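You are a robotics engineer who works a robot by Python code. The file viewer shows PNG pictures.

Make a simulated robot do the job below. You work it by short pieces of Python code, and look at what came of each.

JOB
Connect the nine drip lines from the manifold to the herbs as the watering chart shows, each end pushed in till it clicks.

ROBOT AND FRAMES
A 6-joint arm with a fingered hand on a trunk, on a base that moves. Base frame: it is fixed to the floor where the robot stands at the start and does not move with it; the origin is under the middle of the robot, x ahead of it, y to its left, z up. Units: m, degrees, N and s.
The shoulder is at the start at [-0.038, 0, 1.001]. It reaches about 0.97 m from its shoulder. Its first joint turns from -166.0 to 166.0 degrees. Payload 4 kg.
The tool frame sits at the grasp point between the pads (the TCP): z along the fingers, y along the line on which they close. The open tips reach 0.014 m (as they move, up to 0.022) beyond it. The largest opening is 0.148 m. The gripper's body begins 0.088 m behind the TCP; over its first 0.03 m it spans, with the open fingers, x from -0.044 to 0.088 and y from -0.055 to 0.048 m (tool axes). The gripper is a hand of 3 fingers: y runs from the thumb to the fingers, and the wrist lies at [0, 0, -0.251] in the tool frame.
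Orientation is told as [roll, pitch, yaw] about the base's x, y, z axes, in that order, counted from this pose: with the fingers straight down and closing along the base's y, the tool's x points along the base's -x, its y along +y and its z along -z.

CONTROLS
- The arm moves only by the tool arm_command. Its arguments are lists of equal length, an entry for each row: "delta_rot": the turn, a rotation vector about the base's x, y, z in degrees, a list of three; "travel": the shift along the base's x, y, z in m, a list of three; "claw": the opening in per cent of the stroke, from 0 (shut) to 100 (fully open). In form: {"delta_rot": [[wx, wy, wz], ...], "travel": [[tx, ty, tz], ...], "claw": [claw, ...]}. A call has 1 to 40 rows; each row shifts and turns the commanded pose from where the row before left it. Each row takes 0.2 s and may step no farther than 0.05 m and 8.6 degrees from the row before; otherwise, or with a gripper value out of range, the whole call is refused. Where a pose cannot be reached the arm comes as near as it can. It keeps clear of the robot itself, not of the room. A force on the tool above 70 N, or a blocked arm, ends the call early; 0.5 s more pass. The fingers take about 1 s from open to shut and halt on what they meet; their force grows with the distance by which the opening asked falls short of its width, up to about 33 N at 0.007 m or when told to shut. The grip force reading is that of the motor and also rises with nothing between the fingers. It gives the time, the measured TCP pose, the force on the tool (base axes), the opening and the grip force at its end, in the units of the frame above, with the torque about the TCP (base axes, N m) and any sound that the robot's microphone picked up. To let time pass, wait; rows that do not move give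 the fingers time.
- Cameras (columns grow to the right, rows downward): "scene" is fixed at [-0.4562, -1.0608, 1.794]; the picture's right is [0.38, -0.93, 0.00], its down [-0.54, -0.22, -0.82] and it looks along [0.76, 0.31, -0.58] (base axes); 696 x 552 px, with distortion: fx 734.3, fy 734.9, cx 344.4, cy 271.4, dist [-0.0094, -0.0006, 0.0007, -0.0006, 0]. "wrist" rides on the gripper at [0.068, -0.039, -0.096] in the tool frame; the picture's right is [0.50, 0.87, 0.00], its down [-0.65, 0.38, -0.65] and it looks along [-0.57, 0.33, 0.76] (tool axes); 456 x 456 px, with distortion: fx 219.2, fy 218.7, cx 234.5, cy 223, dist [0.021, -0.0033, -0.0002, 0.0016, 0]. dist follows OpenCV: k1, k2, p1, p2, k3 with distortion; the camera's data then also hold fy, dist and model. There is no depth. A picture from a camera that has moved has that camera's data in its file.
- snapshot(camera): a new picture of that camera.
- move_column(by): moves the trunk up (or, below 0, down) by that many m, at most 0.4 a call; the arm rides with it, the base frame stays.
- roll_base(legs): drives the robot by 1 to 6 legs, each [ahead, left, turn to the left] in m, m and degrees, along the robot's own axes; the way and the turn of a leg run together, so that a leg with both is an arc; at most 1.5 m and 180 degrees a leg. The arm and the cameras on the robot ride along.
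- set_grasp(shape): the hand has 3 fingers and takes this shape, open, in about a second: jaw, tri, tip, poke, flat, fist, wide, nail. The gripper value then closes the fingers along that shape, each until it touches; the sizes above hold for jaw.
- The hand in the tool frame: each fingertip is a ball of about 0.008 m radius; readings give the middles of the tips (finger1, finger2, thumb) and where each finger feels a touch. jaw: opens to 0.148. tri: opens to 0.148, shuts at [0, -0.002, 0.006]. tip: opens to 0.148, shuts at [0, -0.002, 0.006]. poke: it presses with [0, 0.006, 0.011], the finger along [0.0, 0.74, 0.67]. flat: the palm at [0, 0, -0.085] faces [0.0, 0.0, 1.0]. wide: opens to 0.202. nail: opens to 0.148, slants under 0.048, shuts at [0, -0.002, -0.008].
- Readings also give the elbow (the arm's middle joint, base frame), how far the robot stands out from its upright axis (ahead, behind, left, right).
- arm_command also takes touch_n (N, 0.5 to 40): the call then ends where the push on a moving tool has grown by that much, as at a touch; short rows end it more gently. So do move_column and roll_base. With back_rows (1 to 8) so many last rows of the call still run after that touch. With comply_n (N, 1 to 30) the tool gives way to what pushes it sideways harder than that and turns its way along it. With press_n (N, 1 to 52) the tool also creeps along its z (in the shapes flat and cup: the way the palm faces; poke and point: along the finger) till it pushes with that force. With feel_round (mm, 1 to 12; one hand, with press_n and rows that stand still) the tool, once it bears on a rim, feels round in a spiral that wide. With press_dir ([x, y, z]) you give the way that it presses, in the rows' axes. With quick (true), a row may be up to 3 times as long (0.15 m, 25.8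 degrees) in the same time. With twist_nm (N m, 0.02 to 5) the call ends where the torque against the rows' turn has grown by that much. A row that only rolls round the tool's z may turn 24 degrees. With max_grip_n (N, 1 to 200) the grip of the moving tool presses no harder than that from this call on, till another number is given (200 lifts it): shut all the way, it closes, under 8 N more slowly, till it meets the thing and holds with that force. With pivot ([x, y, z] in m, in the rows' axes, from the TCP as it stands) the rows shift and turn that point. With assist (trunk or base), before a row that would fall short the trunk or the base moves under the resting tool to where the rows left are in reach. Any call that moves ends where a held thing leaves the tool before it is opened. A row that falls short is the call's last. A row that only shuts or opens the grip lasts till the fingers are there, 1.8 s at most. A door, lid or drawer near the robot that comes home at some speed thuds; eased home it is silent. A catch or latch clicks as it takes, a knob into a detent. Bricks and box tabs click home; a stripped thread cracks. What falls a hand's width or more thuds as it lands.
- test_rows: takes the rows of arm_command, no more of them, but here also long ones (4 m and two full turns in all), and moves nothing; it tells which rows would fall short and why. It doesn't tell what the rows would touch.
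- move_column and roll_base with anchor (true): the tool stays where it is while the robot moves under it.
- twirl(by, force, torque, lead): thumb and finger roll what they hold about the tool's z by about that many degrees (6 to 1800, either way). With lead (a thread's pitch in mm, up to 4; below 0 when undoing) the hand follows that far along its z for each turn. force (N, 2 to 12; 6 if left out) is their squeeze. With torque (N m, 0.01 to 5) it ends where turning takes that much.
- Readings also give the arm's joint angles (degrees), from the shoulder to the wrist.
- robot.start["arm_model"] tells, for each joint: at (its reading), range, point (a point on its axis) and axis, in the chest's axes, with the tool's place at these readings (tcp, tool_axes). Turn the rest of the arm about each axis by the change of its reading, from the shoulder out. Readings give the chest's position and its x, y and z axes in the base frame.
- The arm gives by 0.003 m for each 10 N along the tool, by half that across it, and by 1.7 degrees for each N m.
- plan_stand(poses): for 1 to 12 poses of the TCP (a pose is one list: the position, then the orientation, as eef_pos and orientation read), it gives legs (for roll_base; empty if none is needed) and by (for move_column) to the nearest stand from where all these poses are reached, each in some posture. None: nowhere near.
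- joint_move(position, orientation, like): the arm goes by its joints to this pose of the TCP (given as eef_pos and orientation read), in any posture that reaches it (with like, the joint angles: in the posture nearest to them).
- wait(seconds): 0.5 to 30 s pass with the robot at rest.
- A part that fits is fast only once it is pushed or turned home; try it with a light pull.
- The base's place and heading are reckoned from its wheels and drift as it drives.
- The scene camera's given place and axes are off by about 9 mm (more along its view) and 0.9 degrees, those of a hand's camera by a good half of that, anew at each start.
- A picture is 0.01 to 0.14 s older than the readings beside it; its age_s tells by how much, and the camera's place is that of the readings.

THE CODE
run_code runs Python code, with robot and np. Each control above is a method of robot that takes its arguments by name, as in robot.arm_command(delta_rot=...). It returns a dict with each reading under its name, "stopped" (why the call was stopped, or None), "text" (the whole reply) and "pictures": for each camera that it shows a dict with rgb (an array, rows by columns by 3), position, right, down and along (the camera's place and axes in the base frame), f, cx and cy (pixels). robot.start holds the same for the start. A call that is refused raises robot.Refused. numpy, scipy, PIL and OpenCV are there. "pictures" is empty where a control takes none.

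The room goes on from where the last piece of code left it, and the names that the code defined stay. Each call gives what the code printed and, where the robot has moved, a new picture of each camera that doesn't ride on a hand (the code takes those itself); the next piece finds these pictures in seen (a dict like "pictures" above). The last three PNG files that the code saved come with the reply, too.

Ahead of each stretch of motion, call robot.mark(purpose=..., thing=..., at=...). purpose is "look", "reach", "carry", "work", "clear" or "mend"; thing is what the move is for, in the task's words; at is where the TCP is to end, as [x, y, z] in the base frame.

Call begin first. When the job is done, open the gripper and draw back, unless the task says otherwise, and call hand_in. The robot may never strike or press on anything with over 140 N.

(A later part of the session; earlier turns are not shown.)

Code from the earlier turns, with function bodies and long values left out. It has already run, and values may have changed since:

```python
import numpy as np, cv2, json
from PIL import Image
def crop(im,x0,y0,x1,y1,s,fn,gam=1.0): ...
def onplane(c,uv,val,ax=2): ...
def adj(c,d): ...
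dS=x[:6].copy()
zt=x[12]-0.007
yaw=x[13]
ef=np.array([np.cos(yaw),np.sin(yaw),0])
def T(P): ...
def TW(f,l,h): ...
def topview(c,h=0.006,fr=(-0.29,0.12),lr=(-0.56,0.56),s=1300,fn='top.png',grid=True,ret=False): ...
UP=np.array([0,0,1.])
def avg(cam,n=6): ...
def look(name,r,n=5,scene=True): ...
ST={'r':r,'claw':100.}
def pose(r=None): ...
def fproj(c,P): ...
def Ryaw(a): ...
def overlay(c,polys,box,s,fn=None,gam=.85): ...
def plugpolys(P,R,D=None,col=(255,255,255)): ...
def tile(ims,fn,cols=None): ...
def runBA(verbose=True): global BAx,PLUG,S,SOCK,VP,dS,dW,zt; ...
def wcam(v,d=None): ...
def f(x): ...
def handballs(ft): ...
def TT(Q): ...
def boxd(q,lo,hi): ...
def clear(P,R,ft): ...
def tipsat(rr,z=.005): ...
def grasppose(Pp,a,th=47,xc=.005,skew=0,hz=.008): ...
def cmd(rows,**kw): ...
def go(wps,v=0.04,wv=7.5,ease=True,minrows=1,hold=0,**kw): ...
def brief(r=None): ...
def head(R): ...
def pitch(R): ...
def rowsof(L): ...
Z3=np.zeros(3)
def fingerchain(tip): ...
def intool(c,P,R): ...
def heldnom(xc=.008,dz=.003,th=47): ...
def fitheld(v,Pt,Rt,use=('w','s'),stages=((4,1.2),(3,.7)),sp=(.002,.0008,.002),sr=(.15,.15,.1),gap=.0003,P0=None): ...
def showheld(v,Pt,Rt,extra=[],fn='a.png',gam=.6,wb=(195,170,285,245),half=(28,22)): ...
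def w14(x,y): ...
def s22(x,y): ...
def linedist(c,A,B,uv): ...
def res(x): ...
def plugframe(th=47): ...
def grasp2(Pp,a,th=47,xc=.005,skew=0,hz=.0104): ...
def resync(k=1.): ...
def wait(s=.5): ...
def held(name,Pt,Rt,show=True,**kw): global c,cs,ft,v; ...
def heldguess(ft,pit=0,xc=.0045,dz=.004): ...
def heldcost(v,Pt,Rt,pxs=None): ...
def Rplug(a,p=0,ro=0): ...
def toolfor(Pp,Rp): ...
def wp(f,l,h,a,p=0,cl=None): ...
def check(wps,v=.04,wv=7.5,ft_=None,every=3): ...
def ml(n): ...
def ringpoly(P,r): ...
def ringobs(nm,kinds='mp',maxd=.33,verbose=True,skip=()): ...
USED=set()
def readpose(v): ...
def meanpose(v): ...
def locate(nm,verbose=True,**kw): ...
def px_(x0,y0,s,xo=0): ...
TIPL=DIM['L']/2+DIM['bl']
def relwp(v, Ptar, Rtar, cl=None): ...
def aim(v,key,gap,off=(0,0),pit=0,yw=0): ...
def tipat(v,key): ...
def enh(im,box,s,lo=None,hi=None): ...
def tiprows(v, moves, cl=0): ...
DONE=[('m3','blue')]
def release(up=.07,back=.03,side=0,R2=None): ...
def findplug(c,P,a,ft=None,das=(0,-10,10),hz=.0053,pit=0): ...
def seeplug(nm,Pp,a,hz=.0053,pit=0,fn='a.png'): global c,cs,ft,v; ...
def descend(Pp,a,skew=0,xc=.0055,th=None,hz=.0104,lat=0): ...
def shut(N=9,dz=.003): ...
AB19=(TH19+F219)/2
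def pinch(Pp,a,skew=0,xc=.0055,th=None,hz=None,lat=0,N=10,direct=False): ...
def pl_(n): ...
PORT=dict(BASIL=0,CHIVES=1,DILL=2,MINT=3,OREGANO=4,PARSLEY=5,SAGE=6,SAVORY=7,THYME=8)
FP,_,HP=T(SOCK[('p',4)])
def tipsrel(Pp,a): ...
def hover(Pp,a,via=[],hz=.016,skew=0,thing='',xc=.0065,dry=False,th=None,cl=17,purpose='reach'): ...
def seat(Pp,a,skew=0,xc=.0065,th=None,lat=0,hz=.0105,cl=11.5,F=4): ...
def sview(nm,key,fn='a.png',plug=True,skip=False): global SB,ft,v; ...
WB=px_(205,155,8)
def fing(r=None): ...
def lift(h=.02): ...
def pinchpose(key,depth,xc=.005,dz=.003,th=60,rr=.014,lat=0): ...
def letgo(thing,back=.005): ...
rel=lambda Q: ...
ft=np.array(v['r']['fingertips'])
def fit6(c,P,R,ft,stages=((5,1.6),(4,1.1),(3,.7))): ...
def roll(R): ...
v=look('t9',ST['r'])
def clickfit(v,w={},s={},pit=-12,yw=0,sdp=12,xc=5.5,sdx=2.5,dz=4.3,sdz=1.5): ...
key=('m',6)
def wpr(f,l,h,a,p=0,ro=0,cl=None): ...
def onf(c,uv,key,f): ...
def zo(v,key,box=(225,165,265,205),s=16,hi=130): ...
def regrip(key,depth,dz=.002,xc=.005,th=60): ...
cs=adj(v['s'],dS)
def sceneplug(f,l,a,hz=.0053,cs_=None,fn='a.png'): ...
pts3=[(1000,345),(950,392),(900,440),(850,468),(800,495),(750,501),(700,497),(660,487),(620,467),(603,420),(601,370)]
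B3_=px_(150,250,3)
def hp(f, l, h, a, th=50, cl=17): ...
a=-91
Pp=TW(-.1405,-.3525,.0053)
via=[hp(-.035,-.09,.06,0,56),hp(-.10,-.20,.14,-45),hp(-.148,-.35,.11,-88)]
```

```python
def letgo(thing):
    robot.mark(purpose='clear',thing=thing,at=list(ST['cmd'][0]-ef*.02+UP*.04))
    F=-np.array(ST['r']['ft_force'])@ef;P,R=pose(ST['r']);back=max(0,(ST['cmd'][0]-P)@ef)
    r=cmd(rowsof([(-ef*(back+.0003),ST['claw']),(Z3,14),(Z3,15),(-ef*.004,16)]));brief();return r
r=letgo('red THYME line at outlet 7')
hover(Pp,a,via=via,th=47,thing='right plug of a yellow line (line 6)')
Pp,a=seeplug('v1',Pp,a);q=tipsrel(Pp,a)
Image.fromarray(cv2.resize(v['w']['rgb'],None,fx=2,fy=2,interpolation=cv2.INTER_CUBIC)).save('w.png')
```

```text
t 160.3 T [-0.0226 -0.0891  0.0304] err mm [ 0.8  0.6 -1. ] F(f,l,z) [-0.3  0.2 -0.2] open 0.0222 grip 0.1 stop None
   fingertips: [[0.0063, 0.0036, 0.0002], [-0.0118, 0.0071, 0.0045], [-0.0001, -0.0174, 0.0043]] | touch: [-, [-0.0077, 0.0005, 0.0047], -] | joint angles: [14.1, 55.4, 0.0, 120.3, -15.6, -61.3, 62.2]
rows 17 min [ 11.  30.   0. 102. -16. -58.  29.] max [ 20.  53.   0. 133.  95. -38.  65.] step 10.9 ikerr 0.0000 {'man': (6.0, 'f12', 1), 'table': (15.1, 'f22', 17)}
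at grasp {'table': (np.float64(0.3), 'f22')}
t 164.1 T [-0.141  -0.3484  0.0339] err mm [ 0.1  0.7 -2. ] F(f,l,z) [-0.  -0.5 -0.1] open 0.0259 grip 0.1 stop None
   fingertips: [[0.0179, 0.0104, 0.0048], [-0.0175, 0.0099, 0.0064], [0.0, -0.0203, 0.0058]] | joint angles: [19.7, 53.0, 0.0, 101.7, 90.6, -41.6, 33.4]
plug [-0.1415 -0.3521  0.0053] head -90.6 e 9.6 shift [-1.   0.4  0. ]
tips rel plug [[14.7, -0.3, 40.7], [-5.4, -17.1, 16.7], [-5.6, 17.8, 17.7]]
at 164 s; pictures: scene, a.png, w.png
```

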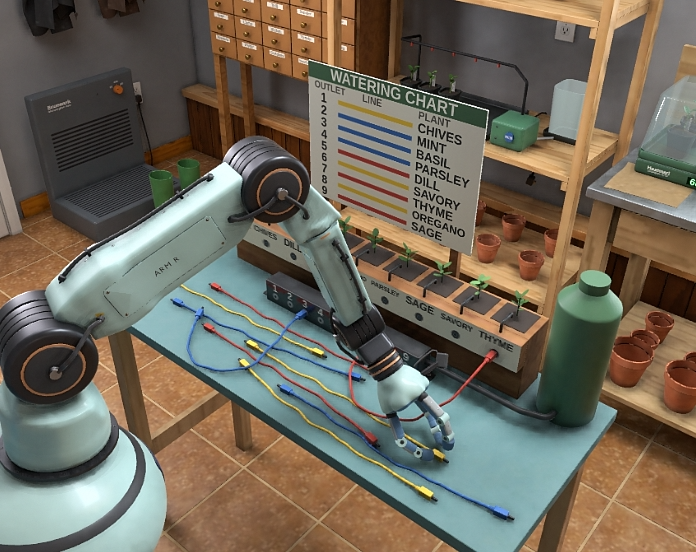

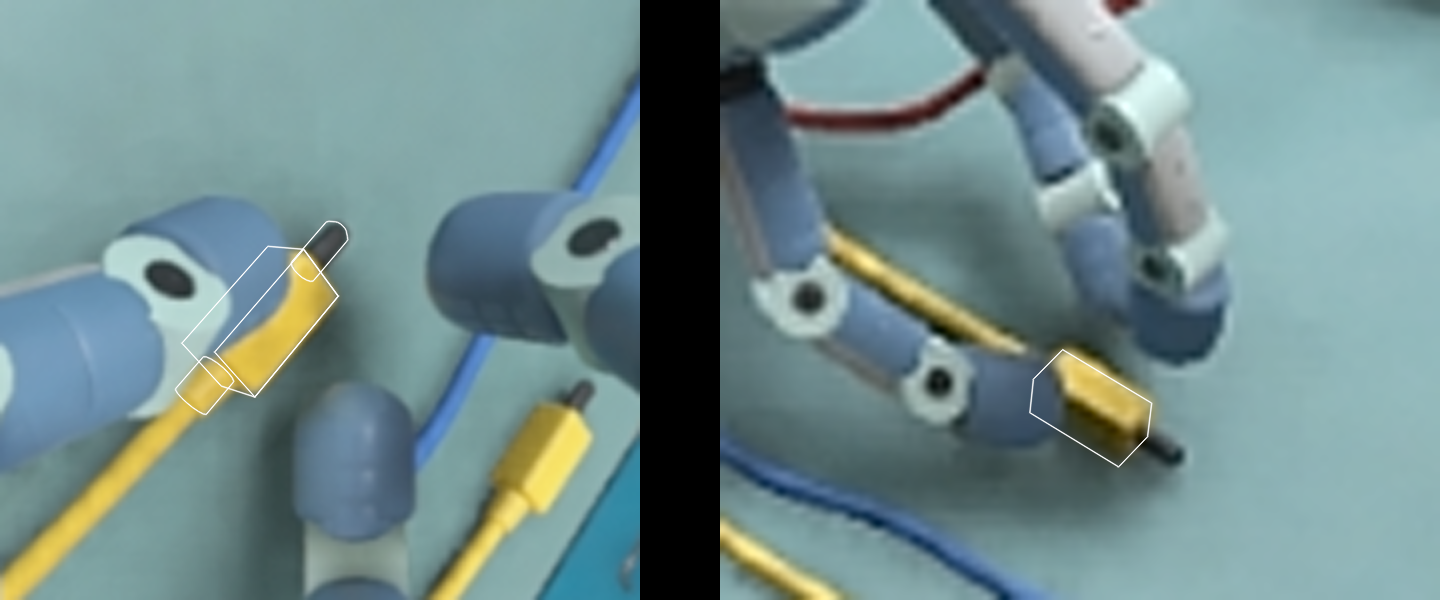

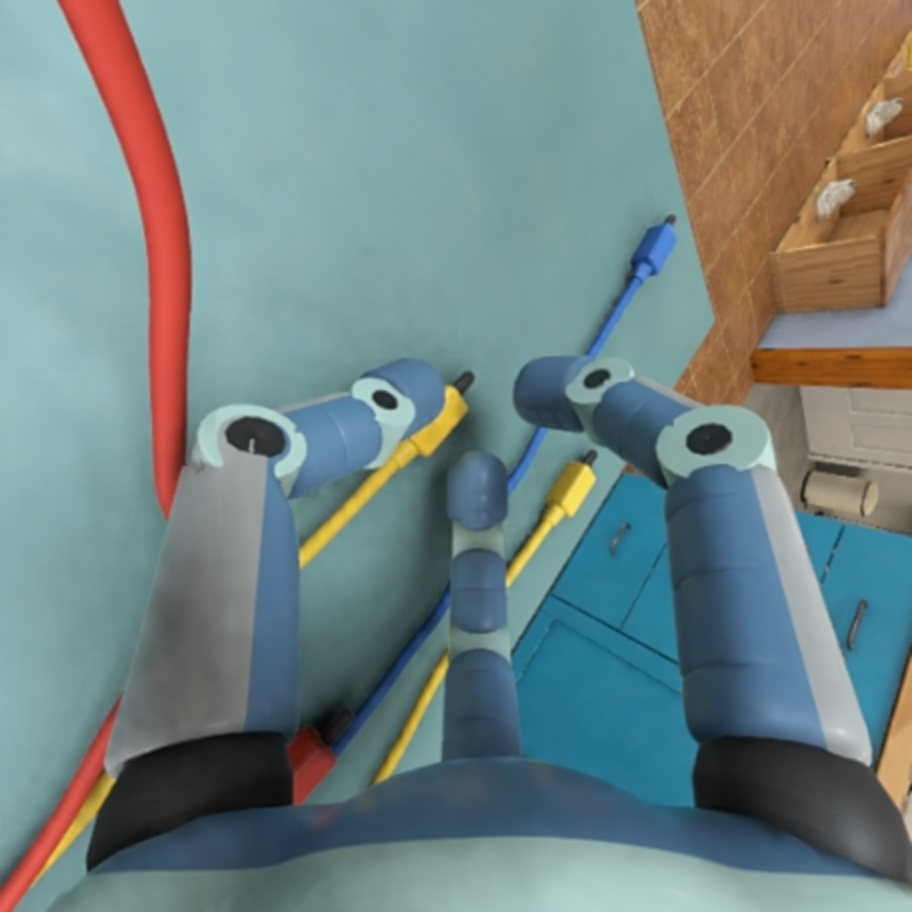

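```python
resync();GC=7
r=seat(Pp,a,th=47,cl=10.5);fing()
ok=not r['stopped'] and 'touch' not in r['text'].split('joint angles')[0].split('fingertips')[1] or True
v=look('v2',ST['r'],n=2,scene=False);q=tipsrel(Pp,a)
if q[1:,2].max()<6.5 and abs(q[1,1]+q[2,1])<5:
    r=cmd(rowsof([(-UP*.0008,7)]+[(Z3,7)]*3),max_grip_n=10);brief();fing()
    robot.mark(purpose='carry',thing='yellow line to SAVORY',at=list(SOCK[('p',7)]-ef*.03))
    r=lift()
    Pt,Rt=heldguess(r['fingertips'],0,.006,.005);Pt,Rt=held('v3',Pt,Rt,sp=(.002,.001,.002),sr=(.03,.3,.1))
else: overlay(wcam(v),plugpolys(Pp,Rplug(a)),(170,150,300,270),6,'a.png')
```

```text
t 166.1 T [-0.1398 -0.3472  0.0204] err mm [0. 0. 0.] F(f,l,z) [0.2 0.1 1.3] open 0.0149 grip 0.1 stop None
   fingertips: [[0.0136, 0.0082, 0.0068], [-0.0133, 0.0082, 0.0063], [-0.0004, -0.0155, 0.0064]] | touch: [-, [-0.0126, 0.0029, 0.0073], [-0.0052, -0.0171, 0.0151]] | joint angles: [19.3, 55.1, 0.0, 101.0, 88.8, -42.0, 36.3]
   r [15.9 15.6 15.5] z [6.8 6.3 6.4] AB 27.0 heights [27.5 10.4 10.5]
tips rel plug [[11.1, 0.9, 22.3], [-5.1, -12.1, 5.2], [-5.4, 14.9, 5.3]]
t 167.2 T [-0.1413 -0.3474  0.0187] err mm [-1.5  0.3 -0.9] F(f,l,z) [ 0.4 -0.8  2.4] open 0.0134 grip 10.1 stop None
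   fingertips: [[0.0045, 0.0026, 0.0003], [-0.0097, 0.0091, 0.005], [0.0001, -0.0126, 0.0054]] | touch: [[-0.0002, 0.0063, 0.0104], [-0.0078, 0.0044, 0.0054], [-0.0032, -0.0074, 0.0049]] | joint angles: [19.3, 55.4, 0.0, 100.8, 88.7, -42.0, 36.4]
   r [ 5.2 13.3 12.6] z [0.3 5.  5.4] AB 23.8 heights [22.3 12.2 10.7]
t 168.5 T [-0.1407 -0.3454  0.0385] err mm [-0.3  2.  -1.1] F(f,l,z) [-0.6  0.3 -0.4] open 0.0104 grip 3.1 stop None
   fingertips: [[0.0055, 0.003, 0.0027], [-0.0095, 0.0092, 0.006], [-0.0001, -0.013, 0.0064]] | touch: [-, [-0.0074, 0.0028, 0.0066], [-0.002, -0.0079, 0.0057]] | joint angles: [19.3, 52.6, 0.0, 102.3, 90.2, -42.0, 34.4]
   r [ 6.3 13.2 13. ] z [2.7 6.  6.4] AB 24.1 heights [41.3 31.5 29.6]
fit e 13.0 [0.158  0.4424] in hand [ 9.6 -1.5 -2.3] rpy [-3.6  1.3  4.1] tips [ -1.2   0.3  15.6  -6.2 -11.4   5.   -6.1  12.7   4.5]
held at [-0.1417 -0.3535  0.0253] head -86.5 pitch -1.0 roll -3.4
at 169 s; pictures: scene, a.png
```

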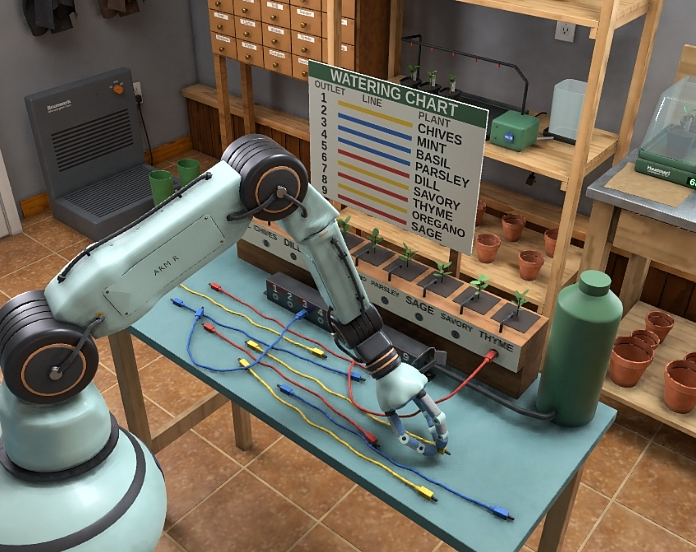

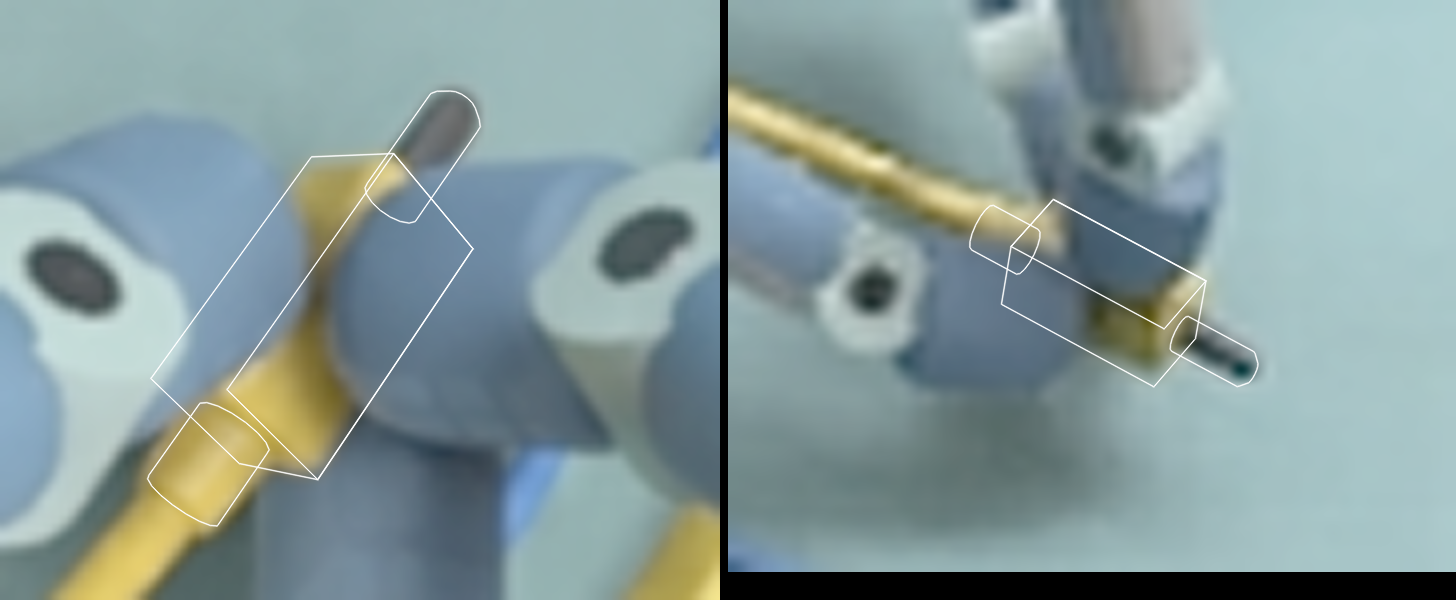

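```python
key=('p',PORT['SAVORY']);resync();GC=5.5
l0=T(SOCK[key])[1]
wps=[wpr(-.185,-.345,.06,-70,0,-2,GC),wpr(-.165,-.31,.135,-35,0,-1),wpr(-.07,l0-.006,.125,-5),wpr(FP-.031,l0,HP+.0005,0,1)]
rows=check(wps,v=.03)
robot.mark(purpose='carry',thing='yellow line to SAVORY',at=list(wps[-1][0]))
rows['claw']=[GC]*len(rows['claw'])
r=cmd(rows,max_grip_n=5);brief();fing()
sview('v4',key)
```

```text
rows 16 min [ 20.  29.   0. 104. -55. -41.  40.] max [ 37.  50.   0. 135.  82. -31.  99.] step 17.1 ikerr 0.0000 {'planter': (23.4, 'f11', 16)}
t 172.3 T [ 0.0116 -0.2542  0.12  ] err mm [-1.7 -0.3 -0.6] F(f,l,z) [-0.3  0.1  0.7] open 0.0112 grip 3.0 stop None
   fingertips: [[0.0061, 0.0038, 0.0045], [-0.0096, 0.0084, 0.0069], [0.0, -0.0141, 0.006]] | touch: [-, [-0.0065, 0.0026, 0.0062], [-0.0017, -0.0075, 0.0052]] | joint angles: [30.8, 43.4, 0.0, 104.4, -55.5, -30.1, 98.7]
   r [ 7.2 12.8 14.1] z [4.5 6.9 6. ] AB 24.5 heights [122.4 111.4 111.8]
located by 2 rings: shift [-0.8  0.2  0.6] sd [0.2 0.2 0.3] rot [ 0.01 -0.01 -0.  ] res 0.1
tip from socket (f,l,h) mm [-10.3  -1.2   0.5]
at 173 s; pictures: scene, a.png
```

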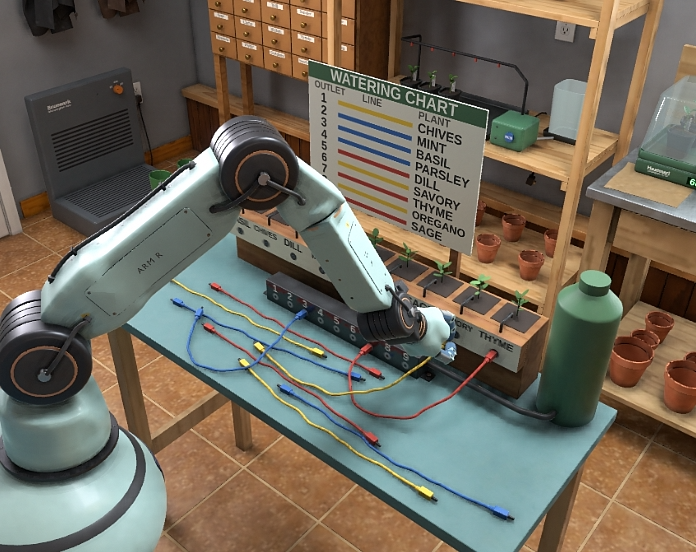

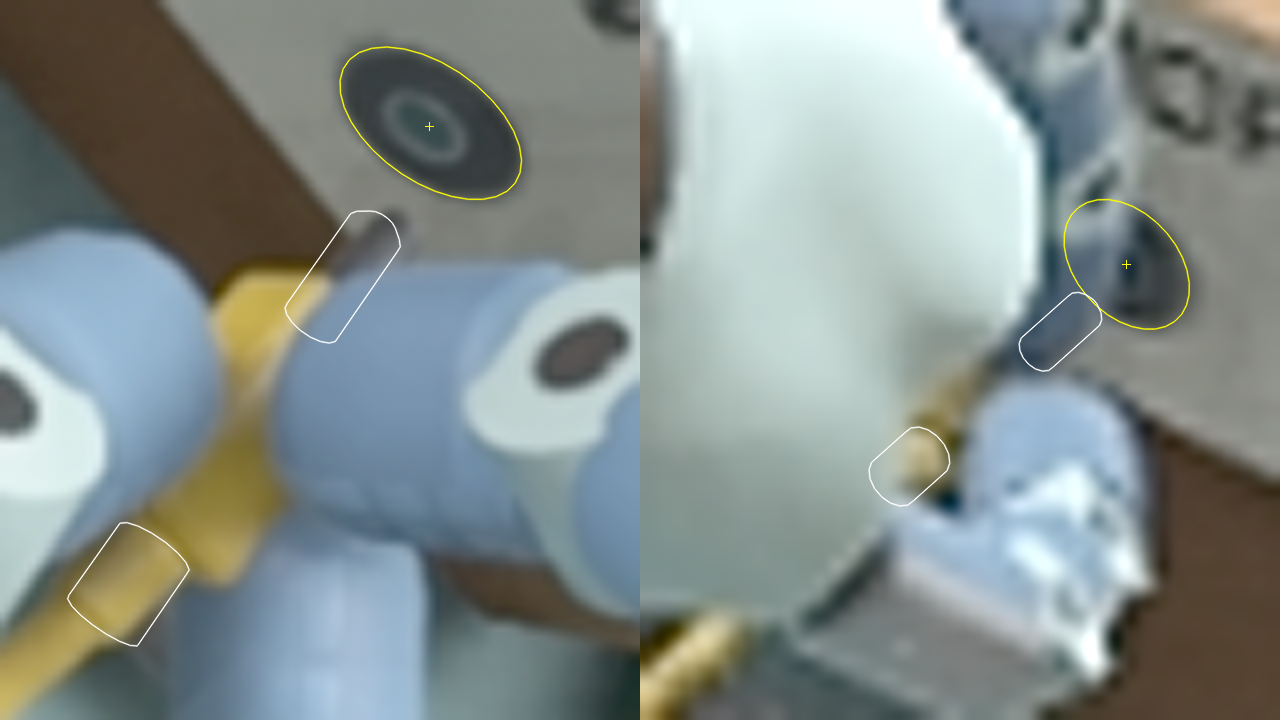

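```python
tile([enh(v['w']['rgb'],(205,165,275,245),9,hi=190),enh(v['s']['rgb'],(240,330,480,440),4,hi=230)],'b.png')
Pt,Rt=clickfit(v,w=dict(tip=WB(386,234),rel=WB(88,622),rrt=WB(226,580),flt=WB(318,277),flb=WB(240,277)),s=dict(ax=SB(925,462)),xc=5.7,sdx=1.5,pit=0,dz=4.7,sdz=.8)
showheld(v,Pt,Rt,wb=(200,170,280,245));tipat(v,key)
```

```text
xc,lat,dz,yaw,pitch,roll [ 5.7 -1.   4.5  4.5  4.  -4.5] res [ 0.  -0.7 -0.2  0.8  0.3 -0.8 -0.6  0.1  0.5 -1.4 -0.3  1.2 -0.4  0.2  0.7 -0.4  0.7]
held at [ 0.0189 -0.2549  0.1081] head -0.1 pitch 6.0 roll -1.1
tip from socket (f,l,h) mm [-10.2  -0.6   3. ]
at 173 s; pictures: b.png, a.png
```

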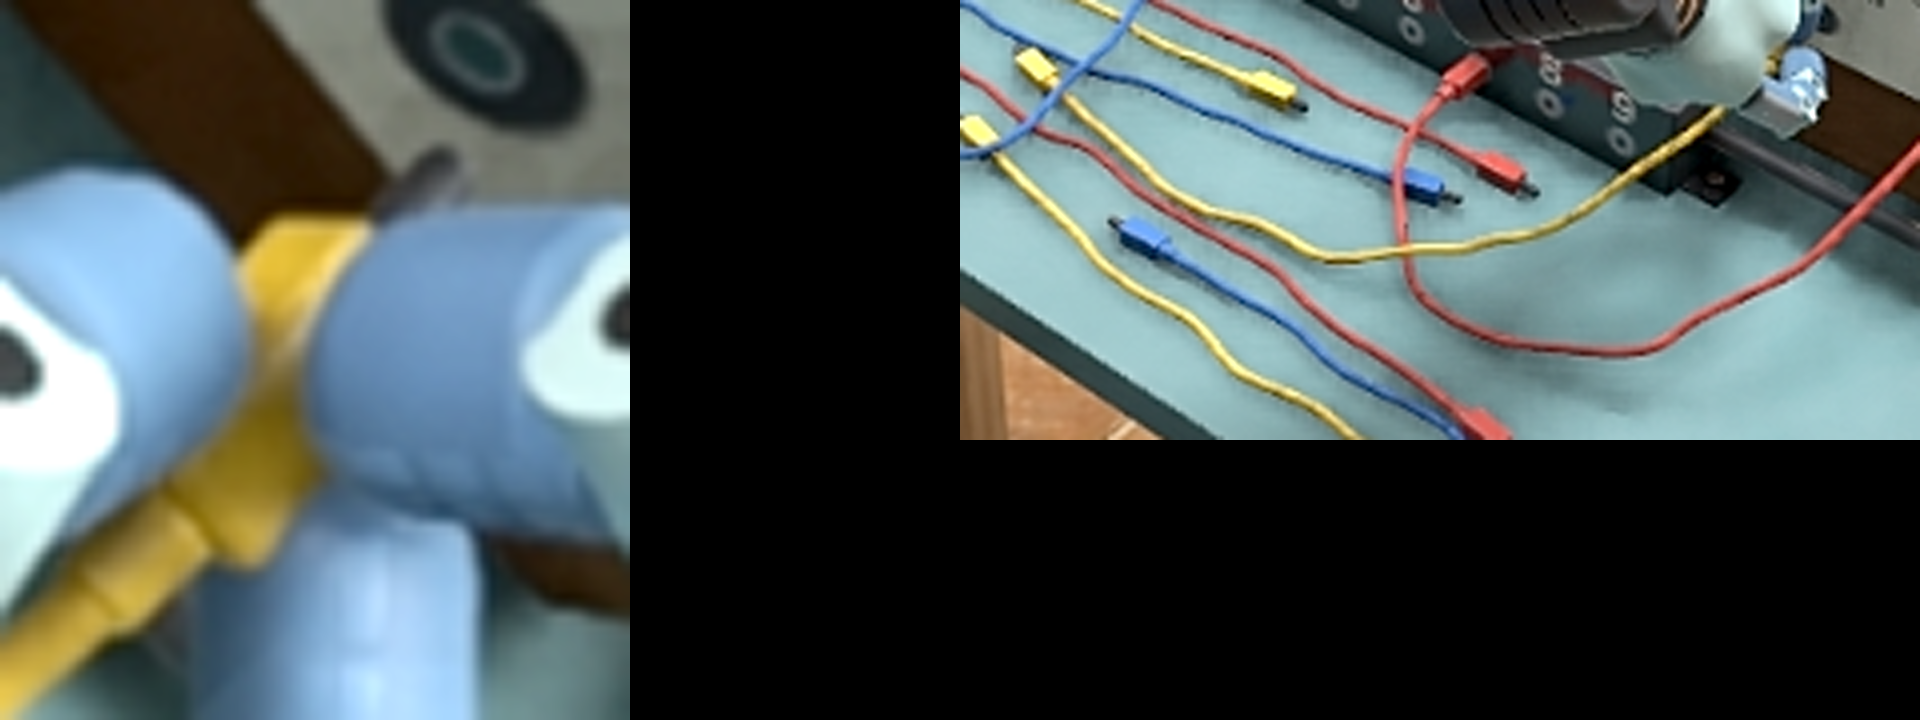

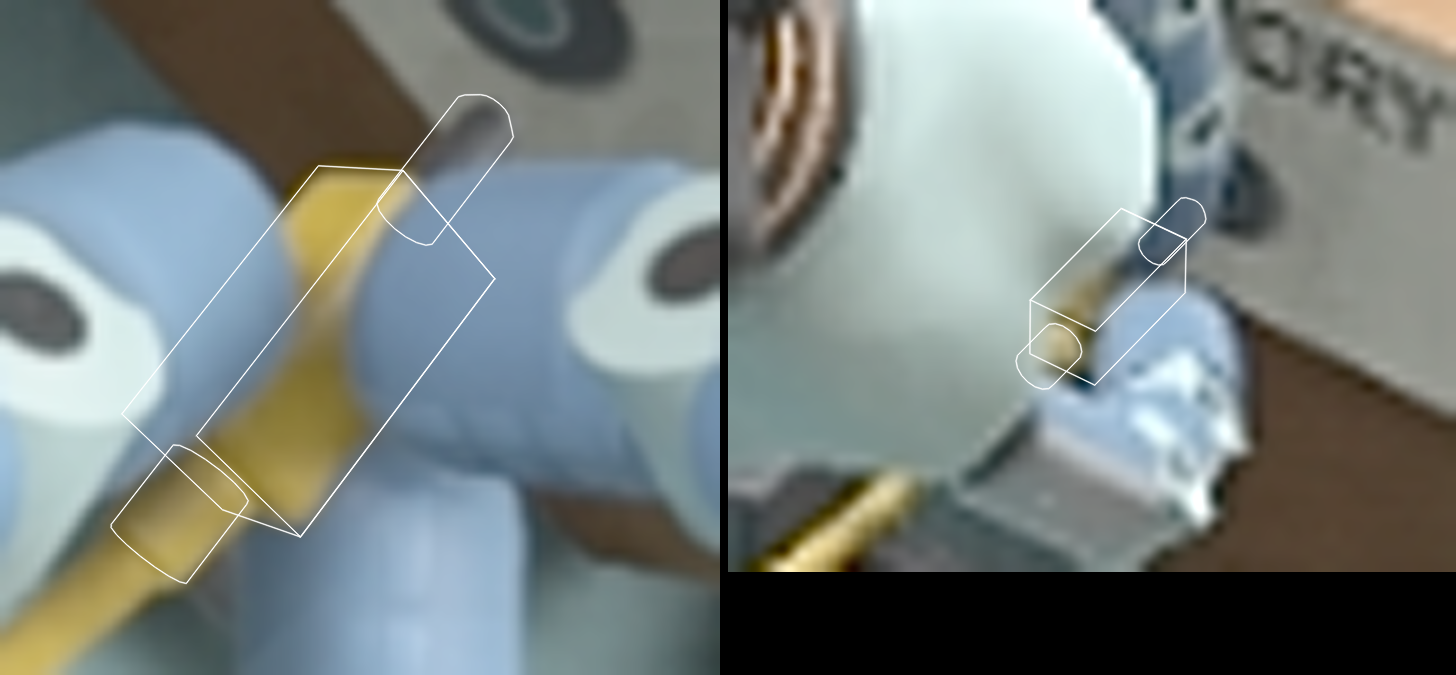

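```python
resync()
wps=[wpr(-.012,-.30,.135,-20,2,0,GC),wpr(-.04,-.405,.15,-50,4)]
rows=check(wps,v=.03);rows['claw']=[GC]*len(rows['claw'])
robot.mark(purpose='work',thing='pull the yellow line out from under the blue one',at=list(wps[-1][0]))
r=cmd(rows);brief();fing()
v=look('v5',ST['r']);cs=adj(v['s'],dS);topview(cs,fn='top.png')
```

```text
rows 8 min [ 30.  37.   0. 102. -53. -28.  37.] max [ 31.  42.   0. 108.  47. -14. 100.] step 23.1 ikerr 0.0000 {}
t 174.9 T [-0.043  -0.4005  0.164 ] err mm [ 1.2 -1.5  1.5] F(f,l,z) [-0.1 -0.4 -0.4] open 0.0097 grip 3.3 stop None
   fingertips: [[0.008, 0.0039, 0.0038], [-0.0096, 0.0084, 0.0069], [0.0001, -0.0134, 0.0058]] | touch: [-, [-0.0072, 0.0024, 0.0069], [-0.0012, -0.0073, 0.0062]] | joint angles: [31.2, 39.1, 0.0, 101.4, 46.4, -15.0, 36.8]
   r [ 8.9 12.8 13.4] z [3.8 6.9 5.8] AB 23.9 heights [167.9 155.1 156.4]
at 176 s; pictures: scene, top.png
```

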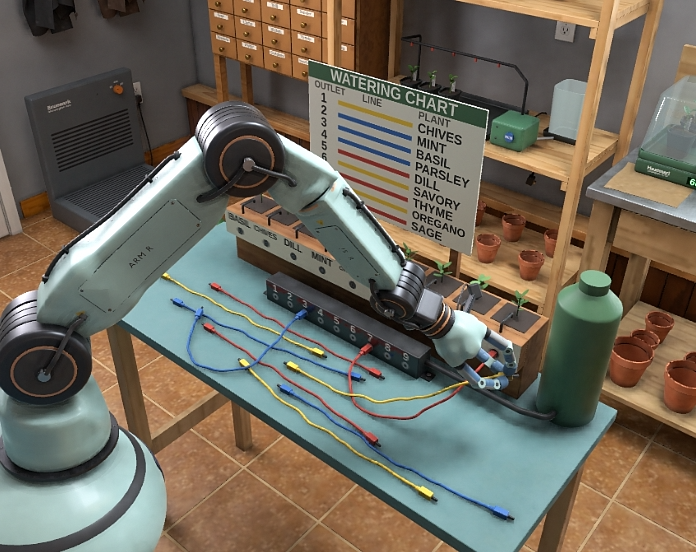

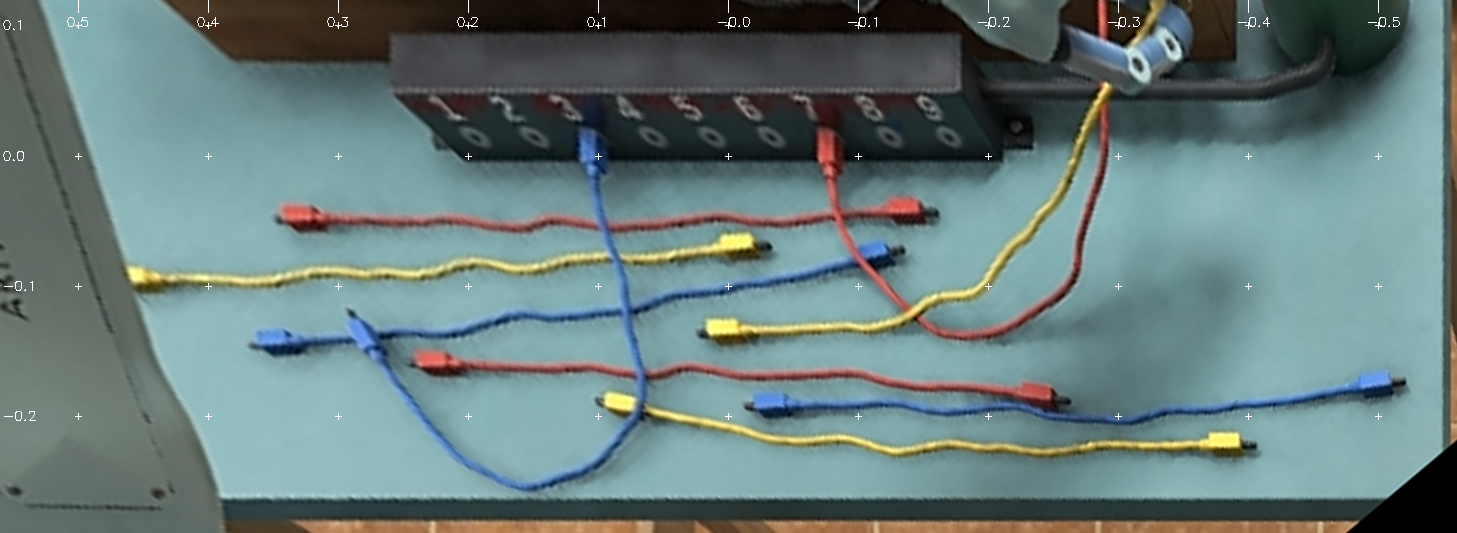

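```python
resync()
wps=[wpr(-.045,-.345,.135,-12,1,0,GC),wpr(-.015,-.275,.113,0,1),wpr(FP-.029,l0,HP,0,1)]
rows=check(wps,v=.025,wv=6);rows['claw']=[GC]*len(rows['claw'])
robot.mark(purpose='carry',thing='yellow line to SAVORY',at=list(wps[-1][0]))
r=cmd(rows);brief();fing()
sview('v6',key)
cs=adj(v['s'],dS);topview(cs,fn='top.png')
```

```text
rows 13 min [ 30.  38.   0. 101. -72. -28.  45.] max [ 39.  43.   0. 106.  36. -12. 114.] step 25.6 ikerr 0.0000 {'planter': (17.8, 'f11', 13)}
t 178.5 T [ 0.0153 -0.2524  0.1189] err mm [-0.3  1.8 -1.5] F(f,l,z) [-0.3 -1.3 -0.1] open 0.0102 grip 2.7 stop None
   fingertips: [[0.008, 0.0039, 0.0038], [-0.01, 0.0089, 0.0068], [0.0001, -0.0134, 0.0058]] | touch: [-, [-0.0074, 0.0025, 0.0052], [-0.0022, -0.008, 0.0067]] | joint angles: [30.0, 43.3, 0.0, 100.9, -68.6, -24.5, 113.1]
   r [ 8.9 13.4 13.4] z [3.8 6.8 5.8] AB 24.5 heights [122.3 110.  111.2]
located by 2 rings: shift [ 0.2 -1.6 -0.2] sd [0.2 0.2 0.3] rot [ 0.02 -0.01 -0.07] res 0.2
tip from socket (f,l,h) mm [-6.7 -0.2 -2.2]
at 179 s; pictures: scene, a.png, top.png
```

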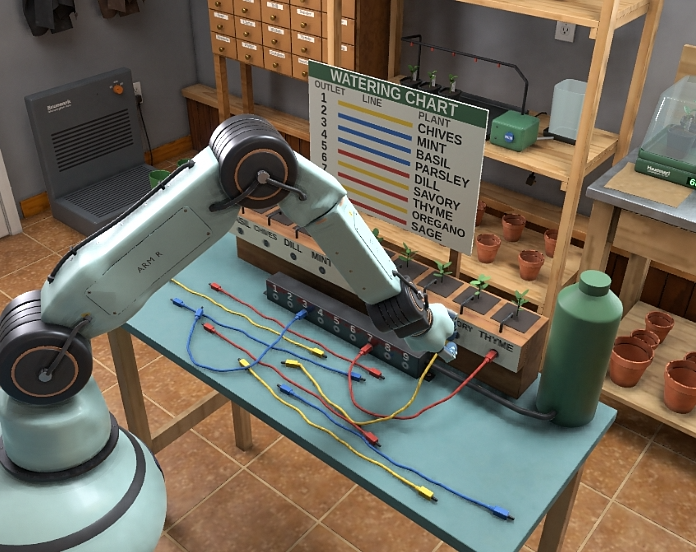

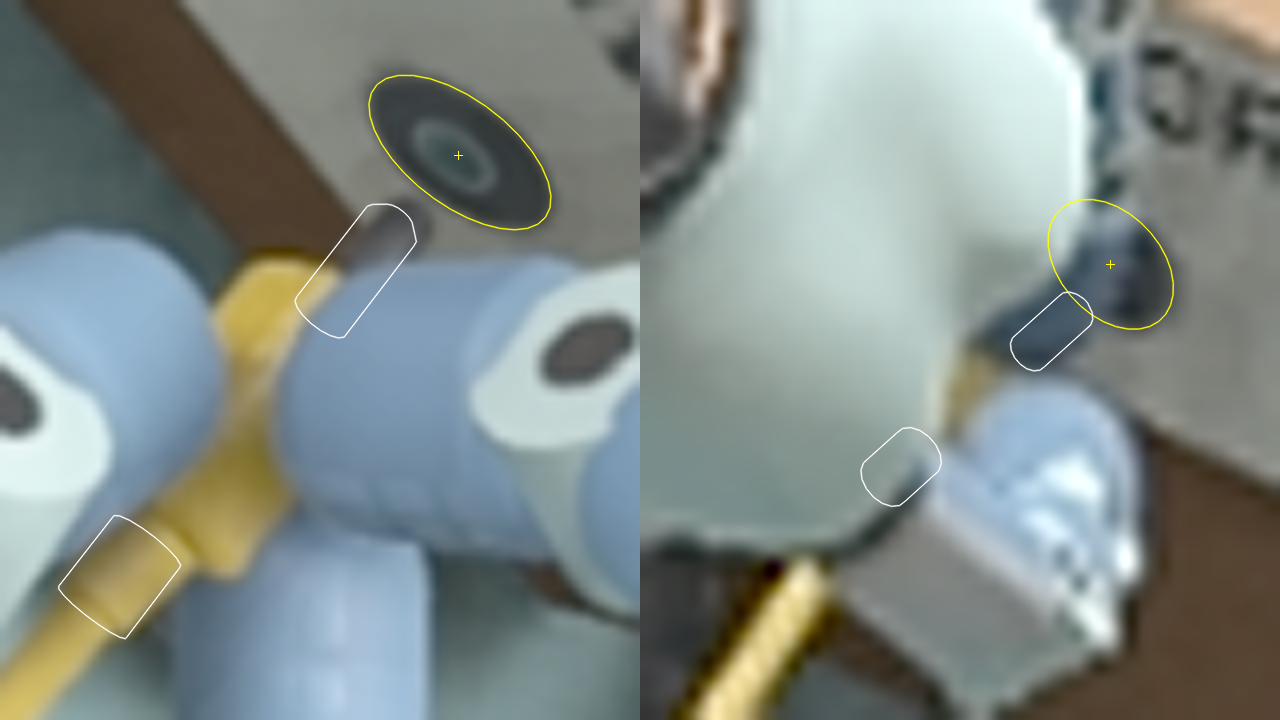

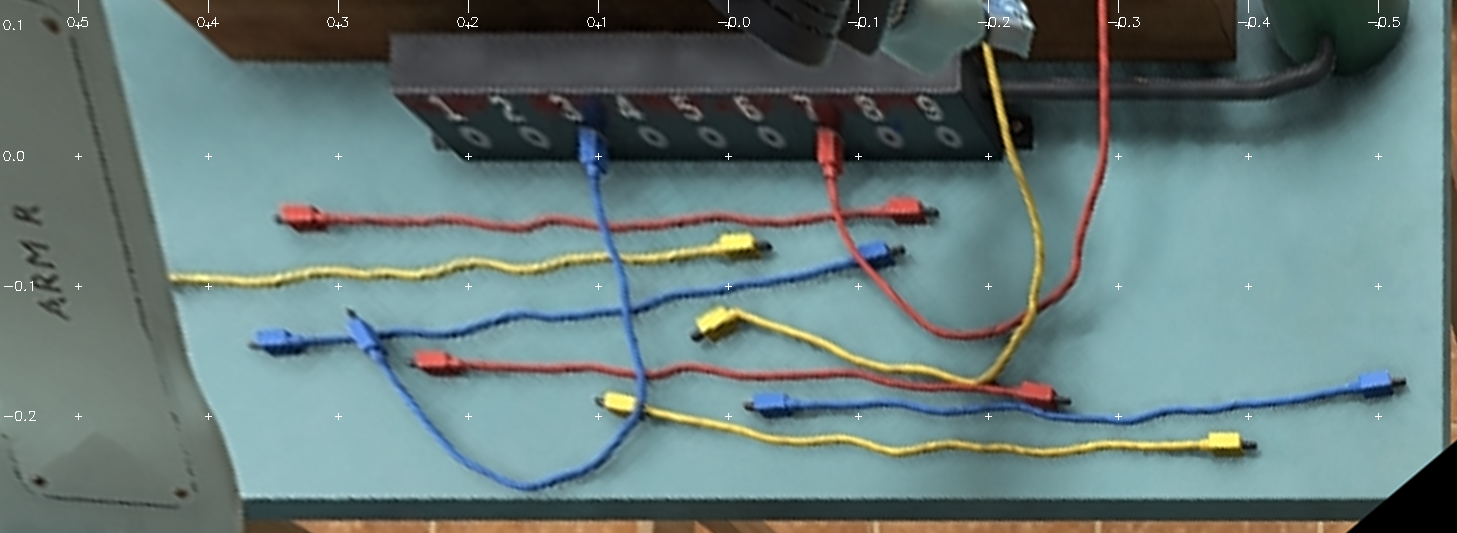

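```python
Pt,Rt=clickfit(v,w=dict(tip=WB(404,224),rel=WB(88,615),rrt=WB(232,573),flt=WB(332,270),flb=WB(256,262)),xc=5.7,sdx=1.5,pit=5,dz=4.7,sdz=.8)
showheld(v,Pt,Rt,wb=(200,170,280,245),fn='b.png');tipat(v,key)
robot.mark(purpose='work',thing='yellow line into SAVORY',at=list(SOCK[key]-ef*.015+UP*.01))
w=aim(v,key,.0015,off=(0,.0003),pit=3,yw=0);print(clear(w[0],w[1],ft))
r=go([(w[0],w[1],GC)],v=.004,wv=3);brief();fing()
sview('v7',key,skip=True)
```

```text
xc,lat,dz,yaw,pitch,roll [ 5.1 -0.4  4.4  5.4  7.4 -2.3] res [-0.4  0.2 -0.4  0.9  0.2 -0.4 -0.6  0.1  1.1 -1.8 -0.6  1.4 -0.3  0.5  0.6 -0.2]
held at [ 0.023  -0.2541  0.1057] head 0.3 pitch 4.5 roll 2.1
tip from socket (f,l,h) mm [-6.   0.2 -0. ]
{'planter': (np.float64(11.4), 'f11'), 'plants': (np.float64(19.5), 'f11')}
t 179.4 T [ 0.019  -0.252   0.1214] err mm [-1.1  2.6 -0.1] F(f,l,z) [ 0.6 -0.5  0. ] open 0.0102 grip 2.6 stop None
   fingertips: [[0.008, 0.0039, 0.0038], [-0.01, 0.0089, 0.0068], [0.0001, -0.0134, 0.0058]] | touch: [-, [-0.0073, 0.0033, 0.0061], [-0.0019, -0.008, 0.0061]] | joint angles: [29.5, 43.0, 0.0, 99.6, -73.5, -22.8, 118.5]
   r [ 8.9 13.4 13.4] z [3.8 6.8 5.8] AB 24.5 heights [124.6 112.5 113.7]
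located by 1 rings: shift [ 0.1 -0.6 -0. ] sd [0.8 0.2 1.3] rot [-0.    0.   -0.01] res 0.0
tip from socket (f,l,h) mm [-1.9  1.7  2.1]
at 179 s; pictures: scene, b.png, a.png
```

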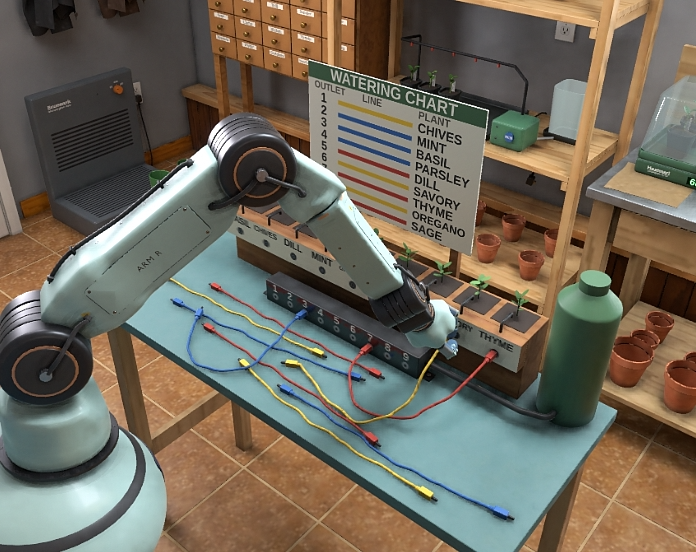

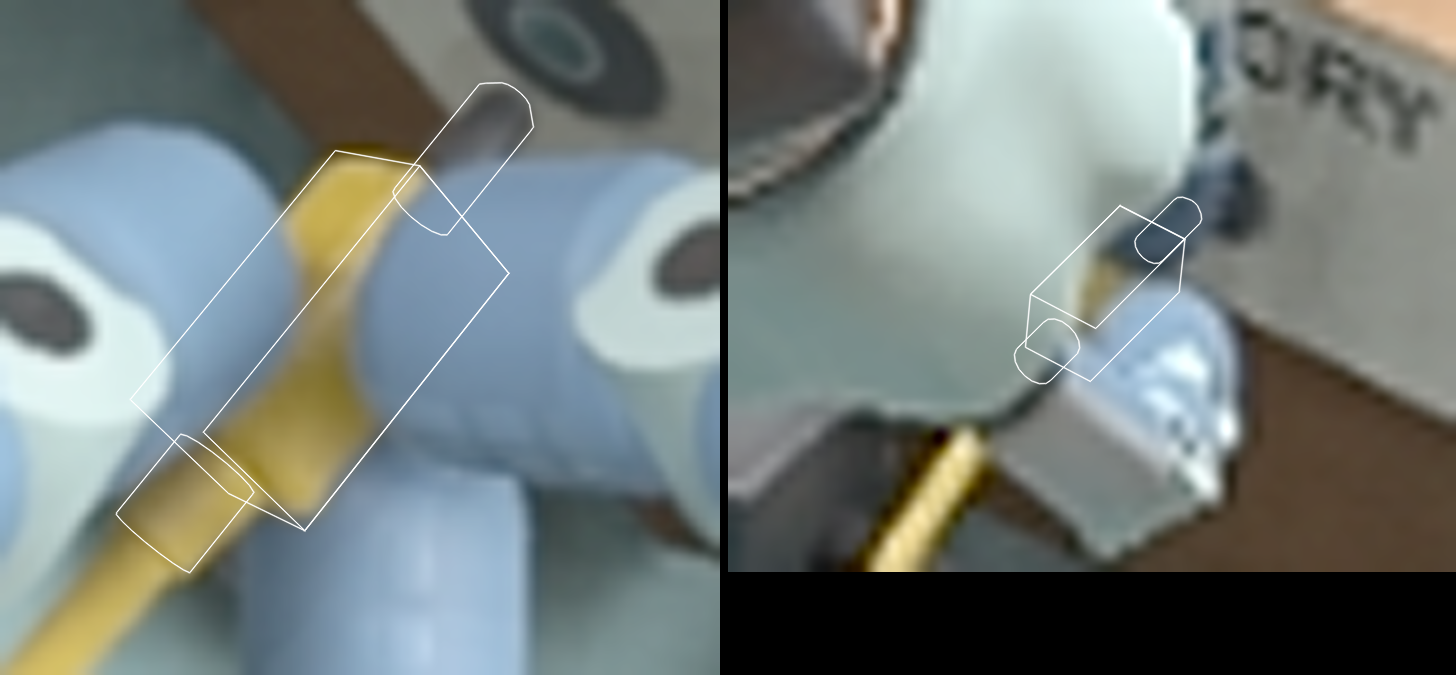

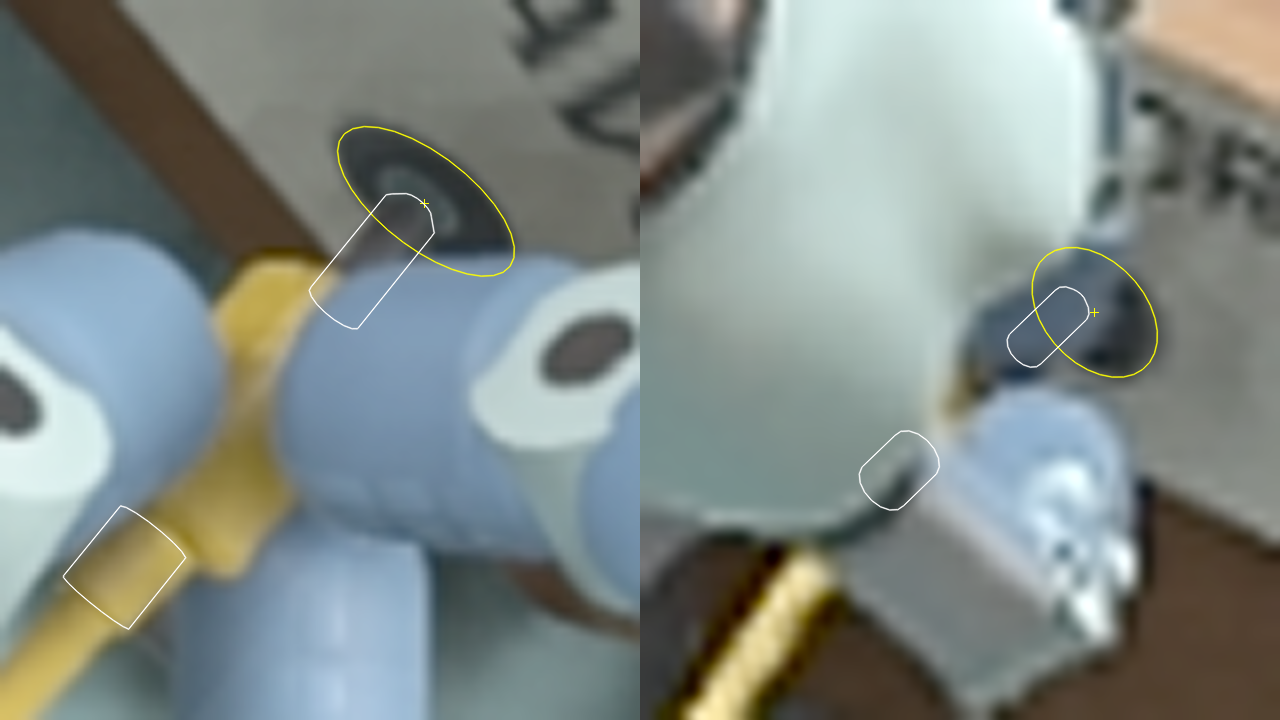

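```python
locate('v7',verbose=True);tipat(v,key)
P,R=meanpose(v);d=SOCK[key]-(P+R@(Pt+Rt[:,0]*TIPL));d-=ef*(d@ef);d+=UP*.0004
r=cmd(rowsof([(d,GC),(Z3,GC),(ef*.002,GC),(ef*.002,GC),(ef*.002,GC),(ef*.0015,GC)]),touch_n=3.5);brief();fing()
sview('v8',key,skip=True)
```

```text
['p7 dl0.6 dh-0.2 r[9.1 3.8 2.9] e4', 'p8 dl1.4 dh0.2 r[8.5 3.2 3.4] e9', 'm8 dl0.2 dh26.4 r[8.6 3.5] e4', 'm9 dl0.8 dh24.4 r[14.7  7.2] e3']
located by 2 rings: shift [-0.6 -0.7  1. ] sd [0.2 0.2 0.3] rot [ 0.03 -0.02 -0.07] res 0.3
tip from socket (f,l,h) mm [-2.6  1.5  3.2]
t 181.3 T [ 0.0252 -0.2545  0.1193] err mm [0. 0. 0.] F(f,l,z) [-0.6 -0.8  2.1] open 0.0096 grip 5.5 stop stopped in row 6: the force on the tool changed by as much as was asked; the commanded pose now lies on the row's line, as far along as the tool got
   fingertips: [[0.0073, 0.0033, 0.0041], [-0.0103, 0.0086, 0.0058], [0.0001, -0.0134, 0.0058]] | touch: [[0.0039, 0.0067, 0.0122], [-0.0066, 0.0032, 0.0053], [-0.0026, -0.0074, 0.0058]] | joint angles: [29.3, 43.8, 0.0, 98.3, -74.4, -22.7, 119.6] | stopped in row 6: the force on the tool changed by as much as was asked; the commanded pose now lies on the row's line, as far along as the tool got
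   r [ 8.  13.4 13.4] z [4.1 5.8 5.8] AB 24.3 heights [121.7 110.8 111.6]
located by 1 rings: shift [0.2 0.1 0.1] sd [0.7 0.2 1.3] rot [ 0. -0. -0.] res 0.0
tip from socket (f,l,h) mm [3.2 0.1 0.4]
at 181 s; pictures: scene, a.png
```

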